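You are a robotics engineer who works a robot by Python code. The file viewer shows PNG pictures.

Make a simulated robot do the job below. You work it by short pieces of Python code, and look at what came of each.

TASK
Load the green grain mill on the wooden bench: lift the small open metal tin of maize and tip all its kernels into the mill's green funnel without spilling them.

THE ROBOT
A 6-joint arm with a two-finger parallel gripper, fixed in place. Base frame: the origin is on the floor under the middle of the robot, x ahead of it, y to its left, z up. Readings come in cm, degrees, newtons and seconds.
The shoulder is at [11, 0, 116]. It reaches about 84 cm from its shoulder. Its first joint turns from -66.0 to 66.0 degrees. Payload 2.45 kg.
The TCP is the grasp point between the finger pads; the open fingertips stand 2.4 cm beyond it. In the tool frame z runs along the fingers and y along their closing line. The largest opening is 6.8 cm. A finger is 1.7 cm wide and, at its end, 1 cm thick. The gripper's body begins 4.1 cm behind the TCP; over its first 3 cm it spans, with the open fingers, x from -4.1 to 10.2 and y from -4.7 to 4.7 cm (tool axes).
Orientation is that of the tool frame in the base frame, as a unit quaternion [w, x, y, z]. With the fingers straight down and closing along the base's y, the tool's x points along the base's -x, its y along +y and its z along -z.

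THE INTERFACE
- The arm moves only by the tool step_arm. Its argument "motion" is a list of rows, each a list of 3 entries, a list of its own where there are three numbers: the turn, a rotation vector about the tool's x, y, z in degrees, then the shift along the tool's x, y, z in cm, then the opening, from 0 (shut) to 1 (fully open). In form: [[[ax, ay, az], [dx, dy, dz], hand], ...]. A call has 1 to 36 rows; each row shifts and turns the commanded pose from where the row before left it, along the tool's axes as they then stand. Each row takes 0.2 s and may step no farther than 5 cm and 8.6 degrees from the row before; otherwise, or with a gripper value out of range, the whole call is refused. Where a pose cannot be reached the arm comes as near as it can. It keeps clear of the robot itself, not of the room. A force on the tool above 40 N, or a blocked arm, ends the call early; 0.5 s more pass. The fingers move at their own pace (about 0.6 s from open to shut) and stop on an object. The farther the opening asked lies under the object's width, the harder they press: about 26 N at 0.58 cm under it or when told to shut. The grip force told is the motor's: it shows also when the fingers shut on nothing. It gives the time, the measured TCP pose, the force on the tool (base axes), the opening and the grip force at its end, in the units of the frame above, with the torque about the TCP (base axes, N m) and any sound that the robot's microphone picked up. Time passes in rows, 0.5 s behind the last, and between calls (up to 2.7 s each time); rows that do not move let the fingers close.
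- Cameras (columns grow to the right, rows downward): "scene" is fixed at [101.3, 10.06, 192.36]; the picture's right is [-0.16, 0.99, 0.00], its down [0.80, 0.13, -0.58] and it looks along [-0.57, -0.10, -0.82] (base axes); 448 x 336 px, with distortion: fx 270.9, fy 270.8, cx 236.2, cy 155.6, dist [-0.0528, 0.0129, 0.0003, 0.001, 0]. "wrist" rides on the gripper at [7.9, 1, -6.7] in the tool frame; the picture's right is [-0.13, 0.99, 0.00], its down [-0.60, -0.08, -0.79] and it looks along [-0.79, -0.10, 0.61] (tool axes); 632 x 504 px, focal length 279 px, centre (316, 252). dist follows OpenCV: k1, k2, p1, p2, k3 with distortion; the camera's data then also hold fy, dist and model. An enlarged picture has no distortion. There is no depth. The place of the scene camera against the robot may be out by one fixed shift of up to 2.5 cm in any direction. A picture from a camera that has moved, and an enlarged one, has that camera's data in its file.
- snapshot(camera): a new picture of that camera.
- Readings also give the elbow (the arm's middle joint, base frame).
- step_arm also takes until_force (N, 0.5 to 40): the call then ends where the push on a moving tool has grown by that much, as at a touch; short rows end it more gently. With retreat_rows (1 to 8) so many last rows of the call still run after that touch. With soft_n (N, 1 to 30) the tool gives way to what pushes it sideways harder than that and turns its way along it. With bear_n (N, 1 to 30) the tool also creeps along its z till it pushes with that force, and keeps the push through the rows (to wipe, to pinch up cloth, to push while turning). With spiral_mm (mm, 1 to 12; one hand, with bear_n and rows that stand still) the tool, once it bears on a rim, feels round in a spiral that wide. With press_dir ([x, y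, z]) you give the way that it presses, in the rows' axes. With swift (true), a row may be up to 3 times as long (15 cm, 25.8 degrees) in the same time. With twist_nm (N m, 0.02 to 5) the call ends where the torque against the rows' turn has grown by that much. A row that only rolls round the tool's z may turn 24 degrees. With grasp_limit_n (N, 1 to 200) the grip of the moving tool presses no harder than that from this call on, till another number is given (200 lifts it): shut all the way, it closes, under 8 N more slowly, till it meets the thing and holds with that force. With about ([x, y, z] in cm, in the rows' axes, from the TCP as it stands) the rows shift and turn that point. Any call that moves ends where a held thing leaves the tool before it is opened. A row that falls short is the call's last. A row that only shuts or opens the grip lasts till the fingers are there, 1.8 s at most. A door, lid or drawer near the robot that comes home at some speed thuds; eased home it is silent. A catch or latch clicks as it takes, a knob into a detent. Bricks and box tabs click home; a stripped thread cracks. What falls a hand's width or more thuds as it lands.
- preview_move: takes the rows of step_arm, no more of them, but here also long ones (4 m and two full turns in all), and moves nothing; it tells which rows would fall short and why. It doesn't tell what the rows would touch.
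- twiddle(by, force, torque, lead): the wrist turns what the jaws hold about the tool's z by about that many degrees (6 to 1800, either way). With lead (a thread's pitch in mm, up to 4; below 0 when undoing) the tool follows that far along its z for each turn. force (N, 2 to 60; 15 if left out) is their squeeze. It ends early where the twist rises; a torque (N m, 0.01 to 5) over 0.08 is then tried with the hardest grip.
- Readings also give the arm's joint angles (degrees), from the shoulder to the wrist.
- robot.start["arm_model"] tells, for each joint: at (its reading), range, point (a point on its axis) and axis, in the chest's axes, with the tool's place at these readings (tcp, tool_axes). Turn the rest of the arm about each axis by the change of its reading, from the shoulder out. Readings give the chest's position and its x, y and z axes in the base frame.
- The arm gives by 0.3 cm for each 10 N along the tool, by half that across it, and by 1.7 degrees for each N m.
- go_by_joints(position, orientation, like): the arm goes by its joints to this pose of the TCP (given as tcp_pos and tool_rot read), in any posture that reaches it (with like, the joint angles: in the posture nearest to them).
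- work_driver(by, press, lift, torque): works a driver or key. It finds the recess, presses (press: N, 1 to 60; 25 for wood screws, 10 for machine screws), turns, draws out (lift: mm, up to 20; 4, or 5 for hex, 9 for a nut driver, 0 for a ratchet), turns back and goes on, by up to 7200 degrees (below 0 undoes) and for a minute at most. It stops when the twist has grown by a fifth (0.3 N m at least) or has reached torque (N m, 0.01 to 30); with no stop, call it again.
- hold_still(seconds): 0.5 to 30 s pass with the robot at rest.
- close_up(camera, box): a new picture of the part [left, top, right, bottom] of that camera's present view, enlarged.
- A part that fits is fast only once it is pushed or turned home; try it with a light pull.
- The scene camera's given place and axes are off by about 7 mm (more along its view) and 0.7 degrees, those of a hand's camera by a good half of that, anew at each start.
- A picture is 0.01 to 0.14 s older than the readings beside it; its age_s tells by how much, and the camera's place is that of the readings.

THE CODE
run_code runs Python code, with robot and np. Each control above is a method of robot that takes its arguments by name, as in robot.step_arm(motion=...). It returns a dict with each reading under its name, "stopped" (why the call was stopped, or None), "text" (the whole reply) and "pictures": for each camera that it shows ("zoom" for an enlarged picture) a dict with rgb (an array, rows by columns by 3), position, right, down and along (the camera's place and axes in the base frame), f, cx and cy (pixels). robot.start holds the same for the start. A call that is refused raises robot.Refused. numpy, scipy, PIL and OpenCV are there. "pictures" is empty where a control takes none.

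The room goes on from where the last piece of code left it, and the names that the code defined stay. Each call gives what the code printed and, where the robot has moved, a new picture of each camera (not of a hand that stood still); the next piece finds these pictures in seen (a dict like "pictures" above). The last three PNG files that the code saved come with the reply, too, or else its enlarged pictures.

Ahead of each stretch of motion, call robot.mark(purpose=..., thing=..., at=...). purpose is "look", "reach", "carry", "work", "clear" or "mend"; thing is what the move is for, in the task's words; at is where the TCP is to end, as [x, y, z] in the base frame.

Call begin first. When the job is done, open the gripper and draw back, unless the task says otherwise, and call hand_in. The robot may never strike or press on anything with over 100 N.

Request:
begin()

```text
The code runs in /workdir/runs/start0.
time_s: 0.0
tcp_pos: [40.34, -17.08, 140.05]
tool_rot: [0.0, -0.001, 1.0, 0.0]
force: [0.1, -0.9, -0.5]
wrist_torque: [0.01, 0.0, -0.01]
finger_gap: 6.8
finger_force: 0.0
joint angles: [30.3, -3.4, 0.0, 81.4, 0.0, 101.9, -30.3]
elbow: [11.89, -0.57, 147.76]
chest position: [10.95, 0.02, 115.84]
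chest axes: [[1.0, 0.0, 0.0], [0.0, 1.0, 0.0], [0.0, 0.0, 1.0]]
at 0 s; pictures: scene, wrist
```

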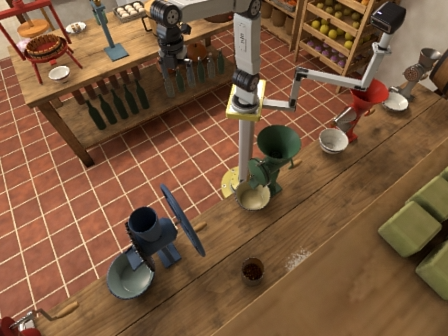

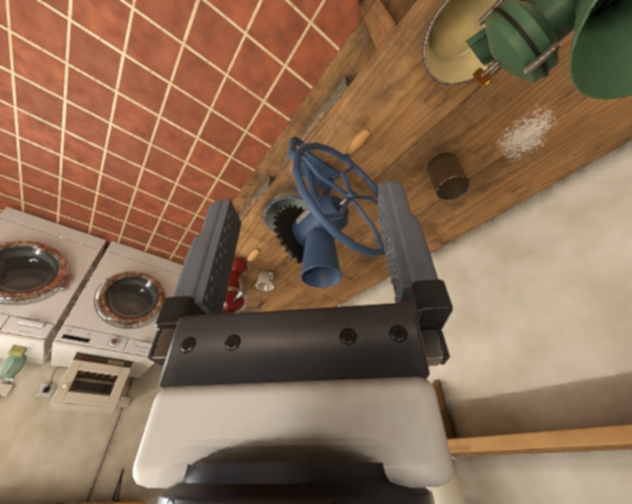

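```python
import json
from PIL import Image
s=robot.start
print({k:v for k,v in s.items() if k not in('pictures','text')})
for k,p in s['pictures'].items():
    print(k,{a:b for a,b in p.items() if a!='rgb'})
z1=robot.close_up(camera='scene',box=[215,235,295,295])
z2=robot.close_up(camera='scene',box=[210,110,330,220])
z3=robot.close_up(camera='wrist',box=[400,130,500,210])
for z in (z1,z2,z3): print({a:b for a,b in z['pictures']['zoom'].items() if a!='rgb'}, z['pictures']['zoom']['rgb'].shape)
```

```text
{'stopped': None, 'time_s': 0.0, 'tcp_pos': [40.34, -17.08, 140.05], 'tool_rot': [0.0, -0.001, 1.0, 0.0], 'force': [0.1, -0.9, -0.5], 'wrist_torque': [0.01, 0.0, -0.01], 'finger_gap': 6.8, 'finger_force': 0.0, 'joint angles': [30.3, -3.4, 0.0, 81.4, 0.0, 101.9, -30.3], 'elbow': [11.89, -0.57, 147.76], 'chest position': [10.95, 0.02, 115.84], 'chest axes': [[1.0, 0.0, 0.0], [0.0, 1.0, 0.0], [0.0, 0.0, 1.0]], 'arm_model': {'at': [30.35, -3.35, 0.0, 81.43, -0.01, 101.92, -30.35], 'range': [[-64.0, 64.0], [-18.0, 155.0], [0.0, 0.0], [2.0, 147.0], [-164.0, 164.0], [-115.0, 115.0], [-172.0, 172.0]], 'point': [[0.0, 0.0, -11.8], [0.0, 0.0, 0.0], [-0.48, 0.28, 9.49], [0.87, -0.51, 31.79], [9.63, -5.64, 36.87], [29.34, -17.18, 41.69], [29.34, -17.18, 35.09]], 'axis': [[0.0, 0.0, -1.0], [0.5053, 0.863, 0.0], [0.0, 0.0, 0.0], [0.5053, 0.863, 0.0], [0.8443, -0.4944, 0.2066], [0.5053, 0.8629, -0.0001], [0.0, -0.0001, -1.0]], 'slides': [False, False, False, False, False, False, False], 'tcp': [29.34, -17.18, 23.99], 'tool_axes': [[-1.0, 0.0, 0.0], [0.0, 1.0, -0.0001], [0.0, -0.0001, -1.0]]}}
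scene {'position': array([101.3 ,  10.06, 192.36]), 'right': array([-0.1642,  0.9864,  0.    ]), 'down': array([ 0.8045,  0.1339, -0.5787]), 'along': array([-0.5708, -0.095 , -0.8156]), 'f': 270.9, 'cx': 236.2, 'cy': 155.6, 'fy': 270.8, 'dist': array([-0.0528,  0.0129,  0.0003,  0.001 ,  0.    ]), 'model': 'radial', 'age_s': 0.083}
wrist {'position': array([ 32.34, -16.17, 146.85]), 'right': array([ 0.1277,  0.9918, -0.    ]), 'down': array([ 0.6034, -0.0776,  0.7937]), 'along': array([ 0.7871, -0.1013, -0.6084]), 'f': 279.1, 'cx': 316.0, 'cy': 252.0, 'age_s': 0.045}
{'position': array([101.3 ,  10.06, 192.36]), 'right': array([-0.1642,  0.9864,  0.    ]), 'down': array([ 0.8045,  0.1339, -0.5787]), 'along': array([-0.5708, -0.095 , -0.8156]), 'f': 1458.7, 'cx': 121.5, 'cy': -429.6, 'age_s': 0.083} (333, 448, 3)
{'position': array([101.3 ,  10.06, 192.36]), 'right': array([-0.1642,  0.9864,  0.    ]), 'down': array([ 0.8045,  0.1339, -0.5787]), 'along': array([-0.5708, -0.095 , -0.8156]), 'f': 813.0, 'cx': 121.7, 'cy': 137.8, 'age_s': 0.083} (333, 448, 3)
{'position': array([ 32.34, -16.17, 146.85]), 'right': array([ 0.1277,  0.9918, -0.    ]), 'down': array([ 0.6034, -0.0776,  0.7937]), 'along': array([ 0.7871, -0.1013, -0.6084]), 'f': 1758.4, 'cx': -528.2, 'cy': 768.6, 'age_s': 0.045} (504, 632, 3)
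at 0 s; pictures: 002_zoom.png, 003_zoom.png, 004_zoom.png
```

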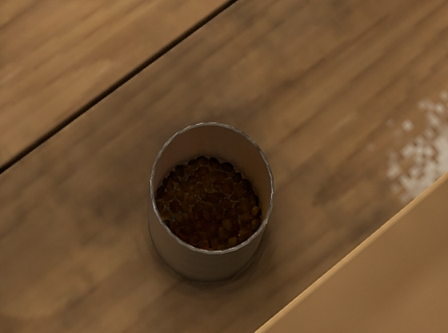

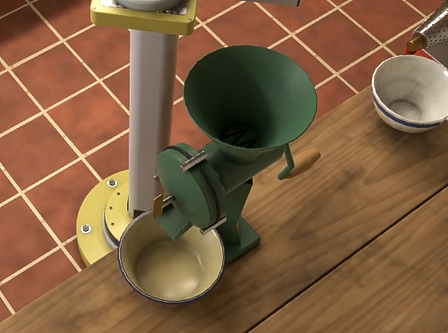

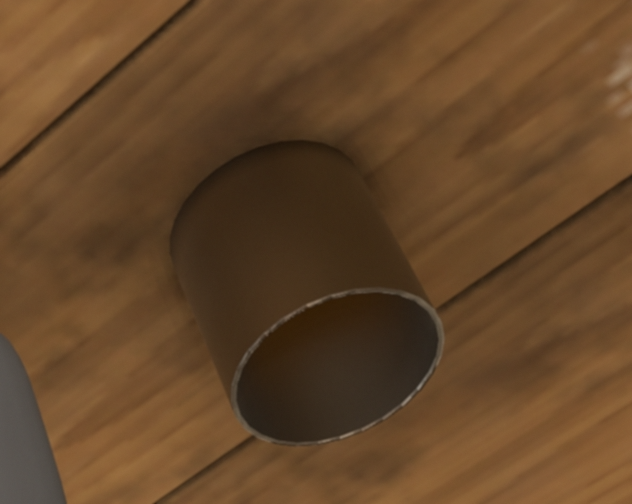

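```python
import cv2
Z={}
Z['s_tin']=z1['pictures']['zoom'];Z['s_mill']=z2['pictures']['zoom'];Z['w_tin']=z3['pictures']['zoom']
S0=s['pictures']['scene'];W0=s['pictures']['wrist']
Image.fromarray(S0['rgb']).resize((1344,1008),Image.LANCZOS).save('scene_big.png')
Image.fromarray(W0['rgb']).resize((1264,1008),Image.LANCZOS).save('wrist_big.png')
z=robot.close_up(camera='wrist',box=[482,0,632,120]);Z['w_mill']=z['pictures']['zoom']
Image.fromarray(Z['w_mill']['rgb']).save('w_mill.png')
```

```text
at 0 s; pictures: scene_big.png, wrist_big.png, w_mill.png
```

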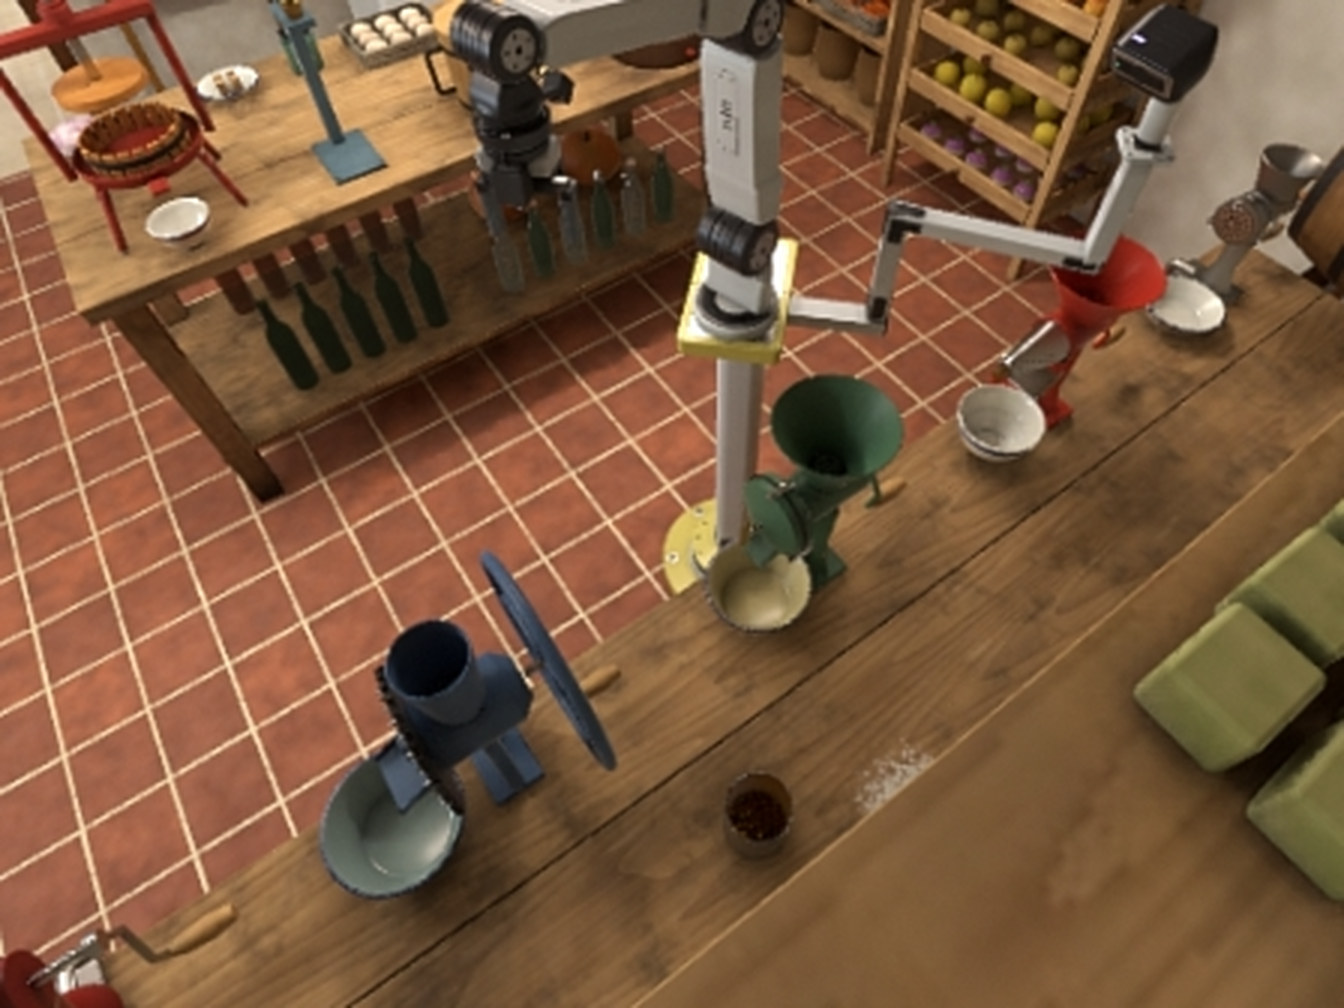

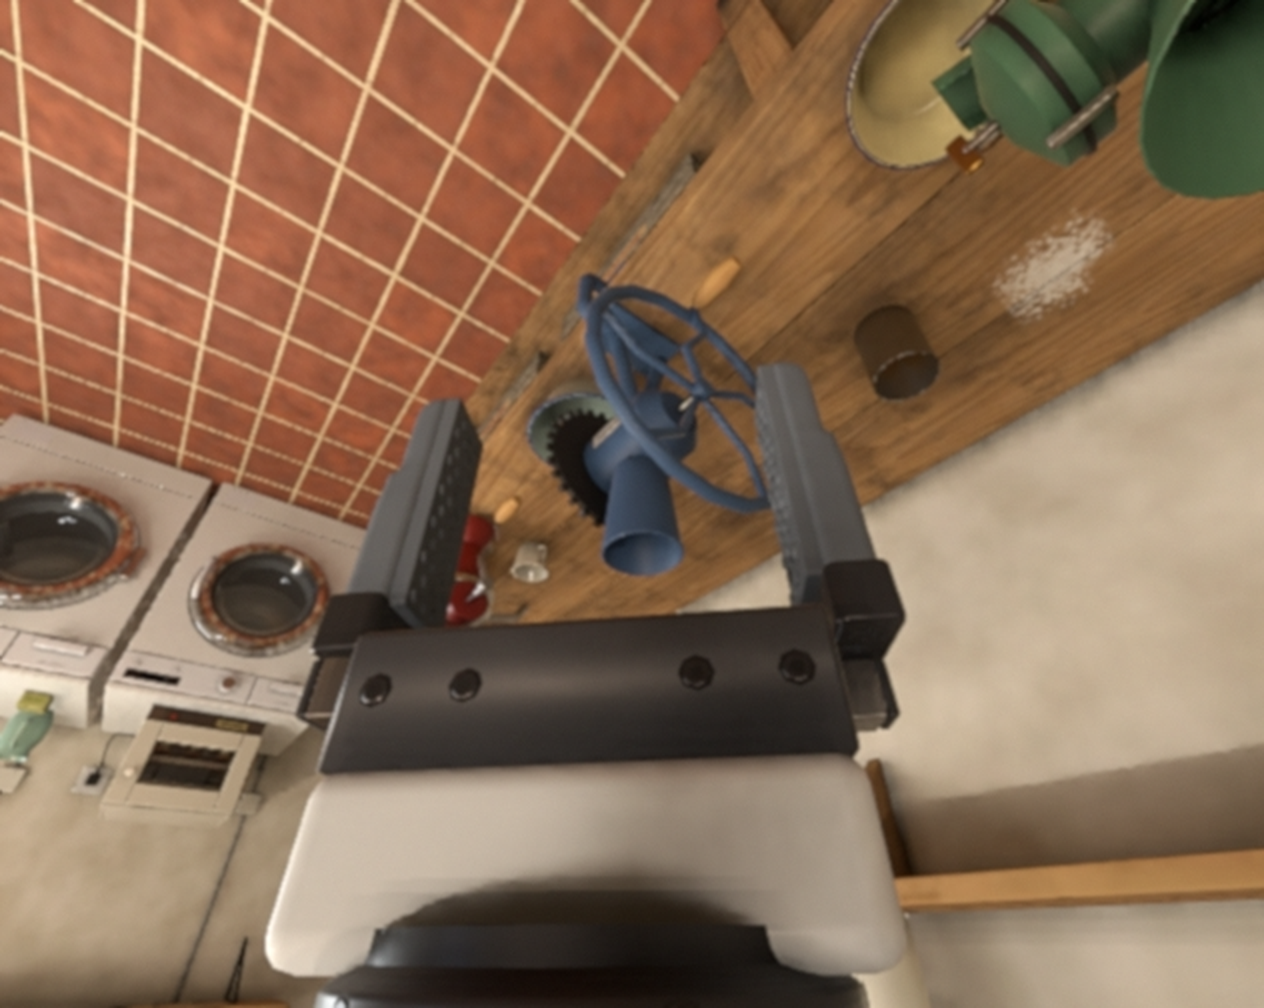

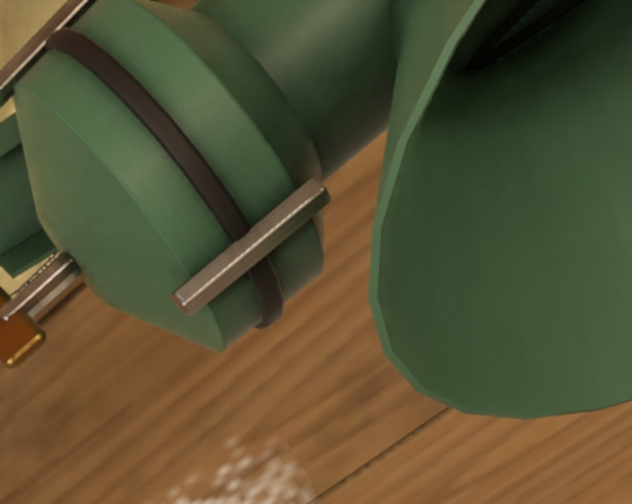

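```python
from scipy.optimize import least_squares
from scipy.spatial.transform import Rotation as R
def ray(p,u,v):
    x=(u-p['cx'])/p['f'];y=(v-p['cy'])/p.get('fy',p['f'])
    if 'dist' in p:
        x,y=cv2.undistortPoints(np.array([[[x,y]]],float),np.eye(3),np.array(p['dist']))[0,0]
    d=np.array(p['along'])+x*np.array(p['right'])+y*np.array(p['down'])
    return np.array(p['position'],float),d/np.linalg.norm(d)
def proj(p,X):
    X=np.atleast_2d(X)-np.array(p['position'])
    c=np.stack([X@p['right'],X@p['down'],X@p['along']],1)
    xy=c[:,:2]/c[:,2:]
    if 'dist' in p:
        k1,k2,p1,p2,k3=p['dist'];x,y=xy.T;r2=x*x+y*y;k=1+k1*r2+k2*r2**2+k3*r2**3
        xy=np.stack([x*k+2*p1*x*y+p2*(r2+2*x*x),y*k+p1*(r2+2*y*y)+2*p2*x*y],1)
    return xy*[p['f'],p.get('fy',p['f'])]+[p['cx'],p['cy']]
def onz(p,u,v,z):
    o,d=ray(p,u,v);return o+d*(z-o[2])/d[2]
def tri(*rs):
    A=np.zeros((3,3));b=np.zeros(3)
    for o,d in rs:
        M=np.eye(3)-np.outer(d,d);A+=M;b+=M@o
    X=np.linalg.solve(A,b)
    return X,[np.linalg.norm(np.cross(X-o,d)) for o,d in rs]
def fitcirc(obs,x0):
    def res(x):
        r=[]
        for p,pts in obs:
            for u,v in pts:
                q=onz(p,u,v,x[2]);r.append(np.hypot(*(q[:2]-x[:2]))-x[3])
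        return r
    o=least_squares(res,x0);return o.x,np.round(o.fun,2)
tin_s=[(211,123),(150,190),(273,190),(213,253),(170,141),(255,146),(167,232),(256,234)]
tin_w=[(232,390),(442,340),(360,290),(300,444),(280,322),(410,396),(415,297),(250,430)]
print(fitcirc([(Z['s_tin'],tin_s),(Z['w_tin'],tin_w)],[70,10,100,3]))
fun_s=[(183,88),(317,103),(245,46),(255,148),(200,58),(295,61),(203,129),(302,134)]
fun_w=[(480,2),(420,95),(380,190),(371,290),(385,352),(420,394),(470,413),(540,417),(620,408)]
print(fitcirc([(Z['s_mill'],fun_s),(Z['w_mill'],fun_w)],[50,20,120,7]))
for zz in (90,95,100,105):
  for p,pts in ((Z['s_tin'],tin_s),(Z['w_tin'],tin_w)):
    q=np.array([onz(p,u,v,zz) for u,v in pts]); o=least_squares(lambda x:np.hypot(*(q[:,:2]-x[:2]).T)-x[2],[*q[:,:2].mean(0),3]);print(zz,o.x.round(2))
```

```text
(array([79.40747929, 11.36671233, 94.51336807,  3.81217023]), array([ 0.41, -0.73,  0.88, -0.09, -0.33,  0.76, -0.63,  0.5 ,  0.68,
       -0.92, -0.28,  0.31,  0.27, -0.71, -0.7 ,  0.61]))
(array([ 40.82289752,  14.10614607, 117.27662494,   8.44526994]), array([-1.61,  0.47, -0.21, -1.24, -0.86,  0.67, -1.99, -0.08,  0.32,
        0.66,  0.87,  0.86,  0.85,  0.74,  0.5 ,  0.16, -0.12]))
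90 [78.05 12.22  4.04]
90 [83.74 12.9   4.  ]
95 [79.19 12.11  3.84]
95 [79.22 10.34  3.64]
100 [80.32 12.01  3.64]
100 [74.7   7.78  3.29]
105 [81.46 11.9   3.45]
105 [70.18  5.23  2.94]
at 0 s; pictures: none, as the robot has not moved
```

```python
z=robot.close_up(camera='scene',box=[135,35,215,105]);Z['s_grip']=z['pictures']['zoom']
z=robot.close_up(camera='scene',box=[100,180,220,305]);Z['s_blue']=z['pictures']['zoom']
z=robot.close_up(camera='wrist',box=[255,120,405,300]);Z['w_blue']=z['pictures']['zoom']
def show(p,name,pts3=None,scale=2,pts2=None):
    im=cv2.resize(np.ascontiguousarray(p['rgb']),None,fx=scale,fy=scale,interpolation=cv2.INTER_CUBIC)
    if pts3 is not None:
        for u,v in proj(p,pts3):
            if abs(u)<1e4 and abs(v)<1e4: cv2.circle(im,(int(round((u+.5)*scale-.5)),int(round((v+.5)*scale-.5))),2,(0,255,255),-1)
    if pts2 is not None:
        for u,v in pts2: cv2.circle(im,(int(round((u+.5)*scale-.5)),int(round((v+.5)*scale-.5))),2,(255,0,255),-1)
    Image.fromarray(im).save(name)
T=np.array([40.34,-17.08,140.05])
show(Z['s_grip'],'a.png',[T,T+[0,3.4,-2.4],T+[0,-3.4,-2.4],T+[.85,3.4,-2.4],T+[.85,-3.4,-2.4],T+[.85,4.4,-2.4],T+[.85,-4.4,-2.4]],3)
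show(Z['s_blue'],'b.png',None,3)
show(Z['w_blue'],'c.png',None,2)
```

```text
at 0 s; pictures: a.png, b.png, c.png
```

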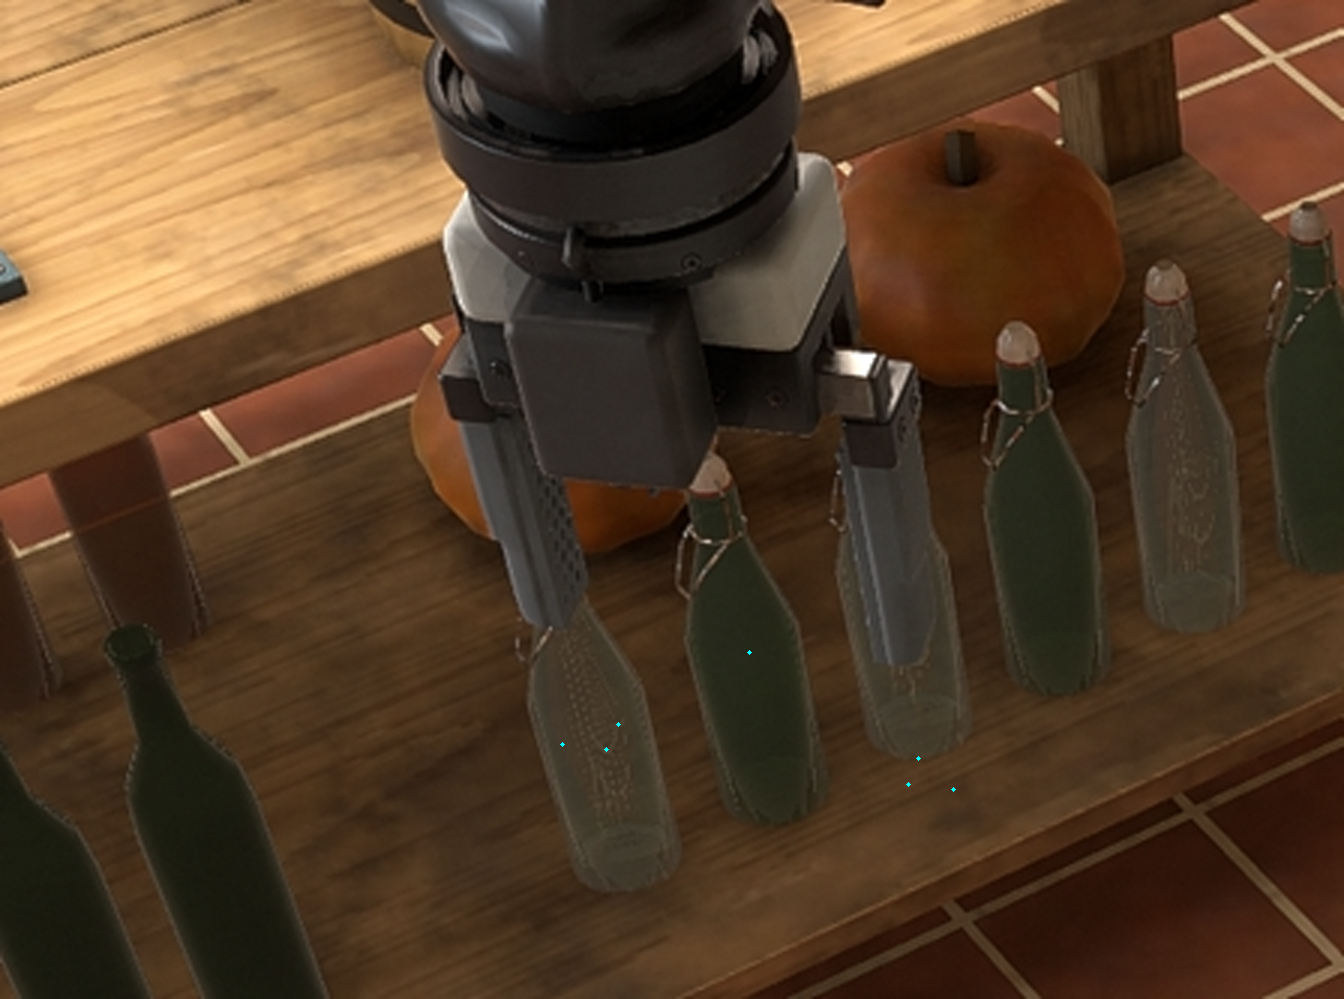

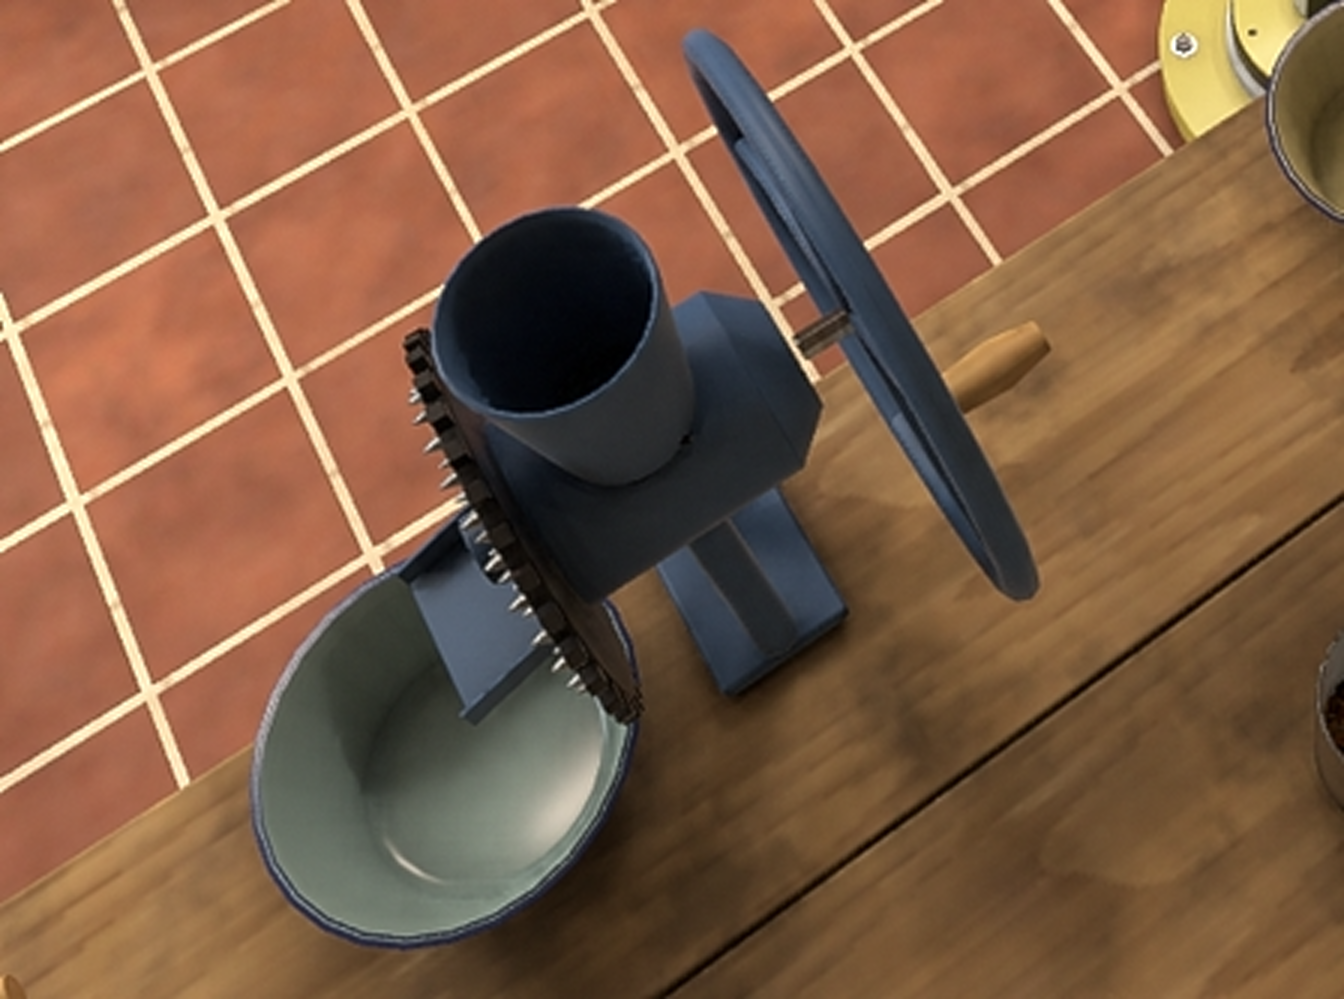

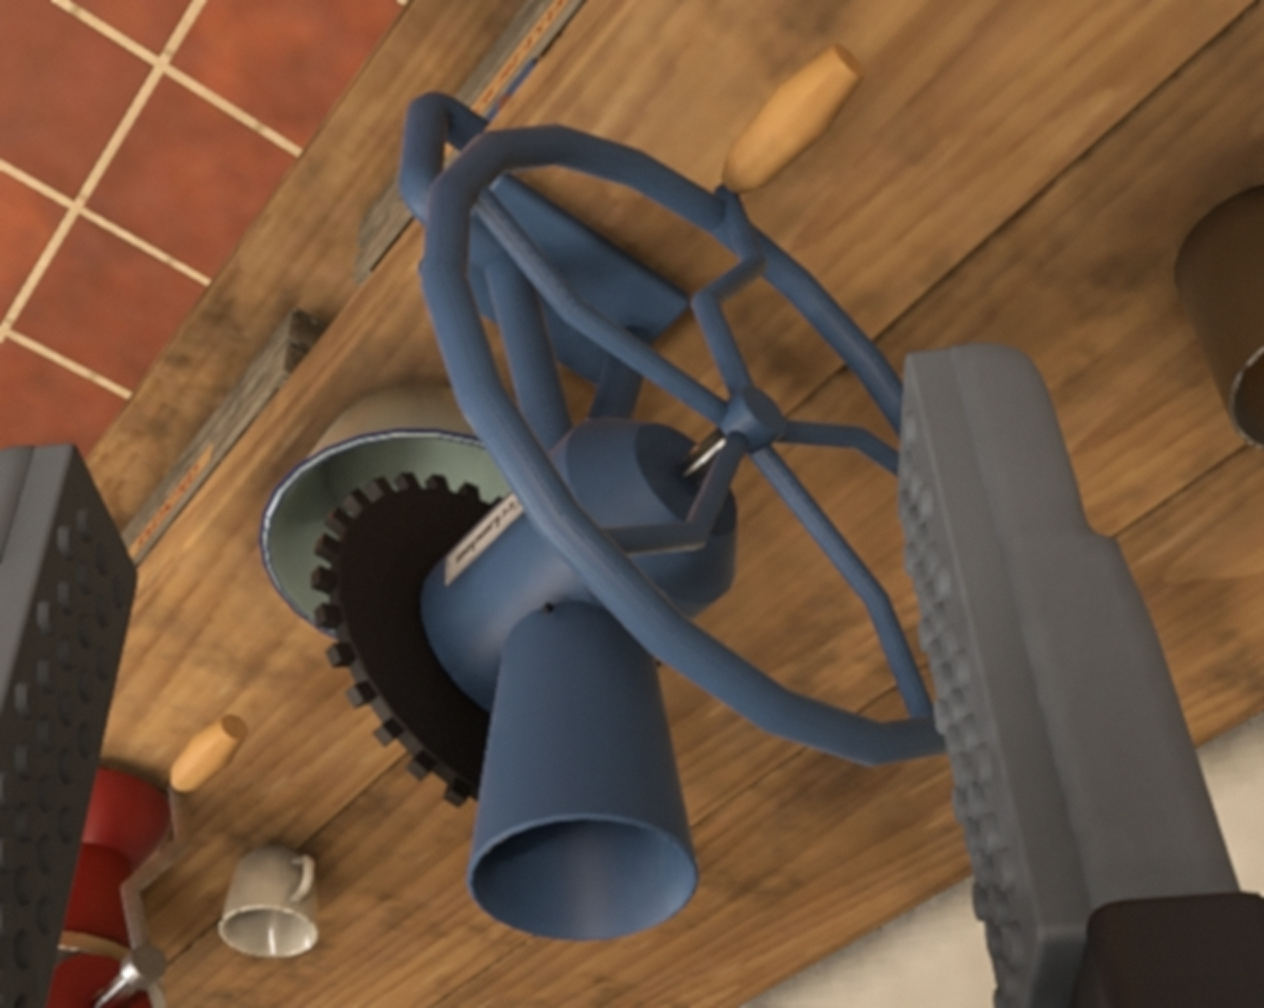

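```python
def adj(p,dt,dr):
    q=dict(p);Rm=R.from_rotvec(np.radians(dr)).as_matrix()
    q['position']=np.array(p['position'])+dt
    for k in('right','down','along'):q[k]=Rm@np.array(p[k])
    return q
def sc(pts,k): return [((u+.5)/k-.5,(v+.5)/k-.5) for u,v in pts]
blue_s=sc([(436,330),(657,285),(560,208),(525,413),(470,245),(625,228),(620,370),(460,390)],3)
blue_w=sc([(471,882),(697,878),(585,818),(585,938),(505,835),(665,836),(505,922),(665,920)],2)
circs=[([('s_tin',tin_s),('w_tin',tin_w)],[79,11,95,3.7]),([('s_mill',fun_s),('w_mill',fun_w)],[41,14,117,8]),([('s_blue',blue_s),('w_blue',blue_w)],[70,-20,120,4])]
pts=[([('s_blue',sc([(1040,335)],3)[0]),('w_blue',sc([(848,62)],2)[0])],[60,-5,100]),
     ([('s_blue',sc([(847,612)],3)[0]),('w_blue',sc([(688,302)],2)[0])],[60,-15,90])]
known=[('s_grip',sc([(565,628)],3)[0],T+[.85,-3.4,-2.4]),('s_grip',sc([(872,662)],3)[0],T+[.85,3.4,-2.4])]
def res(x):
    cam=lambda k: adj(Z[k],x[0:3],x[3:6]) if k[0]=='s' else adj(Z[k],x[6:9],x[9:12])
    r=list(x[0:3]/1.5)+list(x[3:6]/.45)+list(x[6:9]/.25)+list(x[9:12]/.25);i=12
    for obs,_ in circs:
        c=x[i:i+4];i+=4
        for k,P in obs:
            p=cam(k)
            for u,v in P:
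                q=onz(p,u,v,c[2]);r.append((np.hypot(*(q[:2]-c[:2]))-c[3])/.1)
    for obs,_ in pts:
        X=x[i:i+3];i+=3
        for k,uv in obs:r+=list((proj(cam(k),X)[0]-uv)/2)
    for k,uv,X in known:r+=list((proj(cam(k),X)[0]-uv)/2.5)
    return np.array(r)
x0=np.r_[np.zeros(12),np.concatenate([c[1] for c in circs]),np.concatenate([c[1] for c in pts])]
o=least_squares(res,x0);np.set_printoptions(precision=2,suppress=True,linewidth=150)
sd=np.sqrt(np.diag(np.linalg.inv(o.jac.T@o.jac)))
print(o.x[:12]);print(o.x[12:24].reshape(3,4));print(sd[12:24].reshape(3,4));print(o.x[24:]);print(o.fun)
xb=o.x.copy()
```

```text
[-1.2   0.2  -4.53 -0.48 -0.    0.17 -0.44  0.63  0.37  0.24  0.16  0.03]
[[ 79.    11.4   94.95   3.67]
 [ 41.93  14.3  116.43   7.44]
 [ 76.61 -20.15 118.62   3.79]]
[[0.57 0.44 0.69 0.05]
 [0.26 0.42 0.4  0.11]
 [0.51 0.24 0.39 0.06]]
[ 64.47  -8.22  90.44  77.68 -14.86  86.43]
[-0.8   0.14 -3.02 -1.07 -0.    0.38 -1.76  2.51  1.5   0.97  0.65  0.1   0.47  0.4   0.08 -0.16 -0.55 -0.66  0.34 -0.29 -0.07  0.58  0.11  0.24
 -0.38 -0.4   0.42 -0.12  0.14  0.34 -2.13 -1.46  0.86  0.51 -1.91  0.93 -0.37  0.92  1.23  0.04  0.18  0.34 -0.13 -0.37  0.88 -0.72  0.52 -0.66
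 -0.15  1.13 -0.92 -0.02 -0.3   0.34  0.43 -0.17 -0.38  0.47 -0.16  0.04  0.56  0.13 -0.01 -0.06  0.02 -0.16 -0.    0.1  -0.04  0.14 -0.52  1.58
 -0.57]
at 0 s; pictures: none, as the robot has not moved
```

```python
def ortho(p,z,xr,yr,res=0.25):
    xs=np.arange(xr[0],xr[1],res);ys=np.arange(yr[0],yr[1],res)
    X,Y=np.meshgrid(xs,ys,indexing='ij')
    P=np.stack([X.ravel(),Y.ravel(),np.full(X.size,z)],1)
    uv=proj(p,P).astype(np.float32)
    dep=(P-p['position'])@p['along'];uv[dep<=1]=-100
    return cv2.remap(np.ascontiguousarray(p['rgb']),uv[:,0].reshape(X.shape),uv[:,1].reshape(X.shape),cv2.INTER_CUBIC)
Sa=adj(S0,xb[0:3],xb[3:6]);Wa=adj(W0,xb[6:9],xb[9:12])
a=ortho(Sa,0,(-120,160),(-200,60),.4);b=ortho(Wa,0,(-120,160),(-200,60),.4)
Image.fromarray(np.hstack([a,b])).save('a.png')
a=ortho(Sa,86,(10,130),(-60,60),.2);b=ortho(Wa,86,(10,130),(-60,60),.2)
Image.fromarray(np.hstack([a,b])).save('b.png')
```

```text
at 0 s; pictures: a.png, b.png
```

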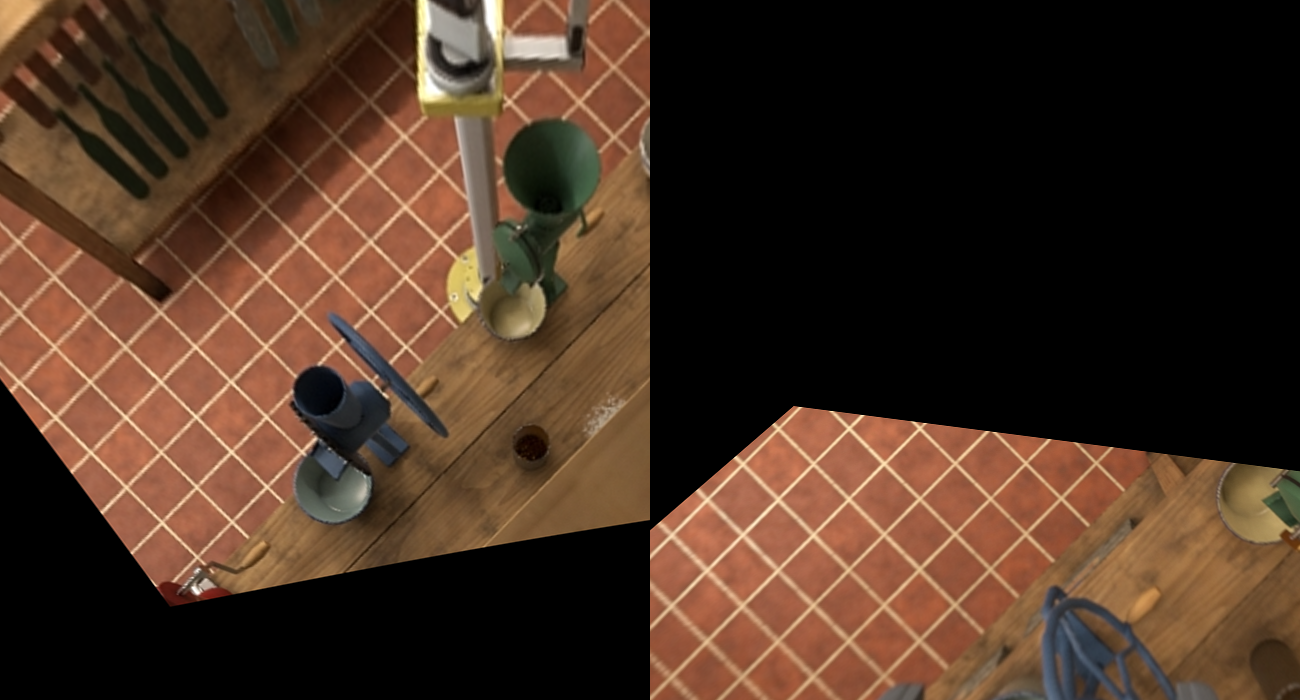

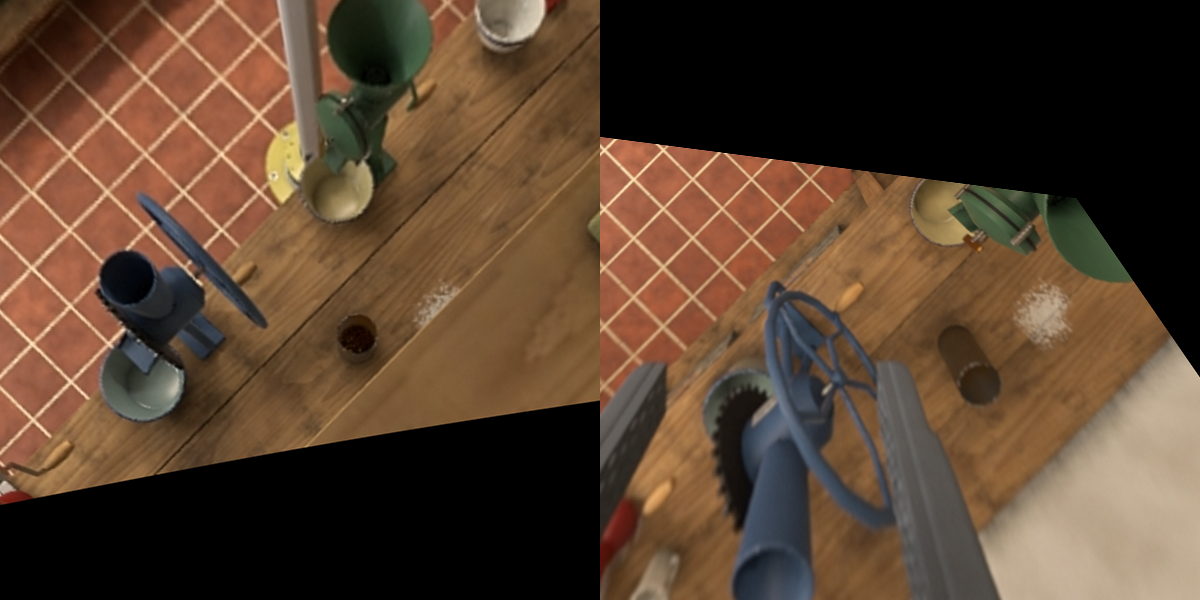

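```python
from scipy import ndimage as ndi
def gridpts(p,poly):
    im=p['rgb'].astype(float);g=ndi.gaussian_filter(im[...,1],.6)
    m=np.zeros(g.shape,np.uint8);cv2.fillPoly(m,[np.array(poly,np.int32)],1)
    th=g-ndi.grey_opening(g,size=(7,7))
    vv,uu=np.nonzero((th>22)&(m>0));return np.stack([uu,vv],1).astype(float),th[vv,uu]
gs,ws=gridpts(S0,[(5,110),(40,115),(85,172),(105,165),(225,100),(228,165),(215,195),(195,215),(165,178),(120,205),(100,265),(45,305),(5,300)])
gw,ww=gridpts(W0,[(3,3),(350,3),(340,50),(230,185),(205,195),(180,255),(110,232),(3,200)])
def rays(p,uv):
    xy=(uv-[p['cx'],p['cy']])/[p['f'],p.get('fy',p['f'])]
    if 'dist' in p: xy=cv2.undistortPoints(xy[:,None,:].copy(),np.eye(3),np.array(p['dist']))[:,0]
    return np.array(p['along'])+xy[:,:1]*np.array(p['right'])+xy[:,1:]*np.array(p['down'])
def onzv(p,uv,z):
    d=rays(p,np.array(uv,float));return p['position']+d*((z-p['position'][2])/d[:,2:])
def score(q,a,sp):
    c,s_=np.cos(np.radians(a)),np.sin(np.radians(a))
    u=q[:,0]*c+q[:,1]*s_;v=-q[:,0]*s_+q[:,1]*c
    A=np.exp(2j*np.pi*u/sp).mean();B=np.exp(2j*np.pi*v/sp).mean()
    return abs(A)+abs(B),np.angle(A)*sp/2/np.pi,np.angle(B)*sp/2/np.pi
for p,g in((Sa,gs),(Wa,gw),(S0,gs),(W0,gw)):
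    q=onzv(p,g,0);best=max((score(q,a,sp)+(a,sp) for a in np.arange(35,55,.2) for sp in np.arange(14,20,.05)))
    print(len(g),np.array(best))
```

```text
4808 [ 0.94  6.05 -0.01 45.2  19.85]
12925 [ 0.91 -9.02 -1.95 45.   19.95]
4808 [ 0.93  5.56  0.58 45.2  19.95]
12925 [ 0.9   9.97 -3.68 45.2  19.95]
at 0 s; pictures: none, as the robot has not moved
```

```python
for p,g in((Sa,gs),(Wa,gw),(S0,gs),(W0,gw)):
    q=onzv(p,g,0);best=max((score(q,a,sp)+(a,sp) for a in np.arange(43,47,.1) for sp in np.arange(19,22,.03)))
    print(len(g),np.array(best))
q=onzv(Sa,gs,0);b=max((score(q,a,sp)+(a,sp) for a in np.arange(43,47,.1) for sp in np.arange(19,22,.03)))
def gridres(p,g,w,G):
    q=onzv(p,g,0);c,s_=np.cos(np.radians(G[2])),np.sin(np.radians(G[2]))
    u=q[:,0]*c+q[:,1]*s_-G[0];v=-q[:,0]*s_+q[:,1]*c-G[1];sp=G[3]
    u=(u+sp/2)%sp-sp/2;v=(v+sp/2)%sp-sp/2
    d=np.where(abs(u)<abs(v),u,v)
    return np.tanh(d/2)*2*np.sqrt(w/w.sum()*600)
def res2(x):
    G=x[-4:]
    return np.r_[res(x[:-4]),gridres(adj(S0,x[0:3],x[3:6]),gs,ws,G),gridres(adj(W0,x[6:9],x[9:12]),gw,ww,G)]
o=least_squares(res2,np.r_[xb,b[1:]])
sd=np.sqrt(np.diag(np.linalg.inv(o.jac.T@o.jac)))
print(o.x[:12]);print(o.x[12:24].reshape(3,4));print(sd[12:24].reshape(3,4));print(o.x[24:]);print(o.fun[:75])
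xb2=o.x.copy()
```

```text
4808 [ 0.94  6.12  0.08 45.2  19.87]
12925 [ 0.92 -8.95 -0.94 45.   20.08]
4808 [ 0.94  6.38  1.64 45.2  20.17]
12925 [ 0.92 -9.3  -1.81 45.   20.2 ]
[ 0.75  0.73 -2.18 -0.03 -0.37  0.1  -0.96  0.48  0.63  0.37  0.62  0.01]
[[ 80.46  12.77  92.19   3.85]
 [ 41.68  15.68 115.11   7.77]
 [ 77.86 -20.47 117.21   3.95]]
[[0.36 0.27 0.25 0.03]
 [0.23 0.24 0.21 0.06]
 [0.33 0.2  0.18 0.03]]
[ 65.23  -7.83  87.38  79.1  -14.81  83.04   9.36  -0.51  45.17  19.89]
[ 0.5   0.49 -1.46 -0.06 -0.82  0.23 -3.82  1.92  2.52  1.49  2.47  0.06  0.61  0.34  0.4  -0.19 -0.61 -0.4   0.28 -0.15  0.21  0.48 -0.16  0.06
 -0.4  -0.62  0.18 -0.02  0.27  0.61 -2.49 -1.88  0.66  0.78 -1.94  0.8  -0.41  0.99  1.38  0.15  0.29  0.4  -0.13 -0.4   0.93 -0.37  0.52 -0.54
 -0.09  1.4  -0.83 -0.19  0.02  0.27  0.75 -0.51 -0.84  0.26 -0.17 -0.31  0.62 -0.02  0.    0.01 -0.   -0.27 -0.01  0.17 -0.07  0.81 -1.5   0.84
 -1.47 -0.16 -0.02]
at 0 s; pictures: none, as the robot has not moved
```

```python
AM=s['arm_model'];CH=np.array(s['chest position'])
IDX=[0,1,3,4,5,6]
q0=np.array(AM['at'])[IDX];PT=np.array(AM['point'])[IDX];AX=np.array(AM['axis'])[IDX];AX/=np.linalg.norm(AX,axis=1)[:,None];RG=np.array(AM['range'])[IDX]
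R0=np.array(AM['tool_axes']).T;R0=R.from_matrix(R0).as_matrix();P0=np.array(AM['tcp'])
def fk(q,full=False):
    Rm=np.eye(3);t=np.zeros(3);js=[]
    for i in range(6):
        js.append((Rm@PT[i]+t+CH,Rm@AX[i]))
        Ri=R.from_rotvec(AX[i]*np.radians(q[i]-q0[i])).as_matrix()
        t=t+Rm@(PT[i]-Ri@PT[i]);Rm=Rm@Ri
    p=Rm@P0+t+CH
    return (p,Rm@R0,js) if full else (p,Rm@R0)
def ik(p,Rm,qs):
    def f(q):
        a,b=fk(q);return np.r_[a-p,R.from_matrix(b@Rm.T).as_rotvec()*30]
    o=least_squares(f,np.clip(qs,RG[:,0]+.01,RG[:,1]-.01),bounds=(RG[:,0],RG[:,1]));return o.x,np.linalg.norm(o.fun)
def toolR(yaw,phi):
    t=np.array([np.cos(np.radians(yaw)),np.sin(np.radians(yaw)),0]);a=np.array([0,0,1.]);c,s_=np.cos(np.radians(phi)),np.sin(np.radians(phi))
    z=c*t-s_*a;x=-s_*t-c*a;return np.stack([x,np.cross(z,x),z],1)
print(fk(q0))
for xx in (xb,xb2):
    Ss=adj(Z['s_tin'],xx[0:3],xx[3:6]);Ww=adj(Z['w_tin'],xx[6:9],xx[9:12]);c=xx[12:16]
    def depth_of(p,P,r=None):
        def f(x): return np.hypot(*(onzv(p,P,x[0])[:,:2]-c[:2]).T)-(x[1] if r is None else r)
        return least_squares(f,[86,3.7]).x
    print(c,'bottom w',depth_of(Ww,[(172,240),(195,190),(240,155),(295,141),(340,150)]),'bottom s',depth_of(Ss,[(211,281),(180,274),(240,273)],c[3]),'fill',depth_of(Ss,[(205,158),(175,168),(238,170)],c[3]-.1))
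    Sm=adj(Z['s_mill'],xx[0:3],xx[3:6]);Wm=adj(Z['w_mill'],xx[6:9],xx[9:12])
    print('bolt',tri(ray(Sm,183,168),ray(Wm,182,300)),tri(ray(Sm,205,155),ray(Wm,320,190)),'wing',tri(ray(Sm,157,205),ray(Wm,15,340)))
for yaw in(10,20,30,40):
  for phi in(45,50,55,60):
    Rm=toolR(yaw,phi);n=-Rm[:,1];p=np.array([79.7,12,93.3])+3.5*n
    q,e=ik(p,Rm,[-5,70,50,0,20,0]);print(yaw,phi,q,round(e,2),fk(q,True)[2][2][0],fk(q,True)[2][4][0])
```

```text
(array([ 40.29, -17.16, 139.83]), array([[-1.,  0.,  0.],
       [ 0.,  1., -0.],
       [ 0., -0., -1.]]))
[79.   11.4  94.95  3.67] bottom w [85.62  3.68] bottom s [85.73  3.7 ] fill [86.93  3.7 ]
bolt (array([ 48.35,   7.95, 109.49]), [np.float64(0.047034217820094176), np.float64(0.04703421782009677)]) (array([ 46.05,  10.33, 109.47]), [np.float64(0.0573228057458452), np.float64(0.05732280574582902)]) wing (array([ 50.93,   5.61, 104.99]), [np.float64(0.16078208262856916), np.float64(0.16078208262858)])
[80.46 12.77 92.19  3.85] bottom w [82.35  3.88] bottom s [82.04  3.7 ] fill [83.54  3.7 ]
bolt (array([ 48.36,   9.08, 107.74]), [np.float64(0.04726980378054366), np.float64(0.0472698037805479)]) (array([ 45.96,  11.59, 107.73]), [np.float64(0.07057815298834226), np.float64(0.07057815298833899)]) wing (array([ 51.05,   6.66, 102.95]), [np.float64(0.16584081814983848), np.float64(0.16584081814983773)])
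10 45 [ -6.36  65.04  66.89  39.38   4.06 -41.89] 0.0 [ 40.69   3.33 126.61] [ 67.98   6.38 105.82]
10 50 [ -6.43  65.73  63.32  11.84  11.25 -14.35] 0.0 [ 40.81   3.39 126.25] [ 69.1    6.58 106.86]
10 55 [-6.51 66.93 59.    6.09 19.22 -8.62] 0.0 [ 41.02   3.45 125.62] [ 70.31   6.79 107.8 ]
10 60 [-6.58 68.73 53.79  3.69 27.57 -6.24] 0.0 [ 41.31   3.52 124.66] [ 71.59   7.01 108.63]
20 45 [ -4.33  66.75  63.32  61.68  12.53 -72.32] 0.0 [ 41.1    2.3  125.71] [ 69.14   4.43 105.82]
20 50 [ -4.63  67.51  59.66  35.83  16.92 -46.53] 0.0 [ 41.21   2.47 125.31] [ 70.21   4.82 106.86]
20 55 [ -4.94  68.82  55.19  21.98  23.47 -32.75] 0.0 [ 41.41   2.65 124.62] [ 71.36   5.24 107.8 ]
20 60 [ -5.25  70.78  49.71  14.25  31.13 -25.11] 0.0 [ 41.67   2.84 123.57] [ 72.58   5.68 108.63]
30 45 [ -2.58  69.4   57.85  60.66  21.93 -78.93] 0.0 [ 41.58   1.4  124.3 ] [ 70.61   2.71 105.82]
30 50 [ -3.07  70.23  54.13  43.29  25.12 -61.72] 0.0 [ 41.68   1.67 123.86] [ 71.6    3.28 106.86]
30 55 [ -3.59  71.65  49.5   30.37  30.31 -48.97] 0.0 [ 41.86   1.96 123.09] [ 72.66   3.89 107.8 ]
30 60 [ -4.12  73.82  43.66  21.26  37.   -40.06] 0.0 [ 42.09   2.26 121.92] [ 73.79   4.54 108.63]
40 45 [ -1.17  73.21  50.08  56.91  31.95 -82.13] 0.0 [ 42.1    0.65 122.25] [ 72.36   1.27 105.82]
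40 50 [ -1.82  74.14  46.25  44.43  34.58 -69.97] 0.0 [ 42.19   1.01 121.74] [ 73.24   2.   106.86]
40 55 [ -2.51  75.77  41.29  33.74  38.94 -59.6 ] 0.0 [ 42.33   1.39 120.85] [ 74.17   2.79 107.8 ]
40 60 [ -3.22  78.4   34.61  25.05  45.   -51.21] 0.0 [ 42.51   1.79 119.4 ] [ 75.17   3.63 108.63]
at 0 s; pictures: none, as the robot has not moved
```

```python
FUN=np.array([41.8,15.0,116.0]);FR=7.7;TR=3.75;TH=9.6
def box(x,y,z,n=5):
    g=np.stack(np.meshgrid(np.linspace(*x,n),np.linspace(*y,n),np.linspace(*z,n)),-1).reshape(-1,3);return g
an=np.linspace(0,2*np.pi,24,endpoint=False)
def cyl(r,zs,cx=0): return np.array([[cx+r*np.cos(a),r*np.sin(a),z] for z in zs for a in an])
HAND=np.vstack([box((-.9,.9),(-1.8,1.8),(-4.1,2.4)),box((-2.9,2.9),(-4.7,4.7),(-9,-4.1)),box((-4.2,-2),(-2,2),(-9,-4.1)),box((2,10.2),(-3.2,4.7),(-9.5,-4.1),7),cyl(4.3,np.arange(-21,-8,1.5))])
def funnel_pts(F=None):
    F=FUN if F is None else F
    a=np.linspace(0,2*np.pi,72,endpoint=False)
    P=[np.stack([F[0]+r*np.cos(a),F[1]+r*np.sin(a),np.full(72,F[2]-h)],1) for r,h in((FR,0),(FR-.7,1),(FR-1.4,2),(FR-2.8,4),(FR-4.2,6))]
    hc=F+[5.3,-5.3,-12.3];u=np.array([.707,-.707,0]);v=np.array([.707,.707,0])
    P+=[hc+k*u+5.8*(np.cos(a)[:,None]*v+np.sin(a)[:,None]*[0,0,1]) for k in(-2,0,2)]
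    return np.vstack(P)
from scipy.spatial import cKDTree
KD=cKDTree(funnel_pts())
def armclear(q,kd=None):
    kd=kd or KD
    p,Rm,js=fk(q,True);sh,el,j4,wr=js[1][0],js[2][0],js[3][0],js[4][0]
    P=np.vstack([np.linspace(sh,el,20),np.linspace(el,j4,8),np.linspace(j4,wr,16)])
    return kd.query(P)[0].min()-4.3
# tin frame: origin rim centre, x=t, y=-n (pinch on the right wall), z=a
def grip_in_tin(phi,depth=.4,toff=-.3,nn=3.45):
    return np.array([toff,-nn,-depth]),toolR(0,phi)
def pour_pose(G,beta,az,th,lip):
    gp,gR=G
    Rt=R.from_euler('z',az,degrees=True)*R.from_euler('y',th,degrees=True)*R.from_euler('z',-beta,degrees=True)
    Rt=Rt.as_matrix();l=TR*np.array([np.cos(np.radians(beta)),np.sin(np.radians(beta)),0])
    c=lip-Rt@l
    return c+Rt@gp,Rt@gR,c,Rt
for phi in(45,50,55):
  for beta in(20,35,50,65):
    G=grip_in_tin(phi);out=[]
    for th in(100,110,120,130,140,150):
        az=110;d=np.array([np.cos(np.radians(az)),np.sin(np.radians(az)),0])
        for h in np.arange(-2,10,.25):
            p,Rm,c,Rt=pour_pose(G,beta,az,th,FUN-2.5*d+[0,0,h])
            H=HAND@Rm.T+p
            rr=np.hypot(*(H[:,:2]-FUN[:2]).T)
            if KD.query(H)[0].min()>1.5 and not np.any((abs(rr-FR)<1.2)&(H[:,2]<FUN[2]+1)): break
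        out.append(h)
    print(phi,beta,out)
```

```text
45 20 [np.float64(-2.0), np.float64(-2.0), np.float64(-0.25), np.float64(1.5), np.float64(3.25), np.float64(5.25)]
45 35 [np.float64(-2.0), np.float64(-1.75), np.float64(0.0), np.float64(1.5), np.float64(3.25), np.float64(5.25)]
45 50 [np.float64(-2.0), np.float64(-1.0), np.float64(0.75), np.float64(2.25), np.float64(4.0), np.float64(5.75)]
45 65 [np.float64(-1.5), np.float64(0.0), np.float64(1.5), np.float64(3.25), np.float64(4.75), np.float64(6.25)]
50 20 [np.float64(-2.0), np.float64(-1.5), np.float64(0.5), np.float64(2.25), np.float64(4.0), np.float64(6.0)]
50 35 [np.float64(-2.0), np.float64(-1.25), np.float64(0.5), np.float64(2.0), np.float64(4.0), np.float64(6.0)]
50 50 [np.float64(-2.0), np.float64(-0.5), np.float64(1.0), np.float64(2.75), np.float64(4.5), np.float64(6.25)]
50 65 [np.float64(-1.25), np.float64(0.5), np.float64(2.0), np.float64(3.75), np.float64(5.25), np.float64(6.5)]
55 20 [np.float64(-2.0), np.float64(-0.75), np.float64(1.0), np.float64(2.75), np.float64(4.75), np.float64(6.75)]
55 35 [np.float64(-2.0), np.float64(-0.75), np.float64(1.0), np.float64(2.75), np.float64(4.75), np.float64(6.75)]
55 50 [np.float64(-1.5), np.float64(0.0), np.float64(1.75), np.float64(3.5), np.float64(5.25), np.float64(6.75)]
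55 65 [np.float64(-0.75), np.float64(1.0), np.float64(2.5), np.float64(4.25), np.float64(5.5), np.float64(7.25)]
at 0 s; pictures: none, as the robot has not moved
```

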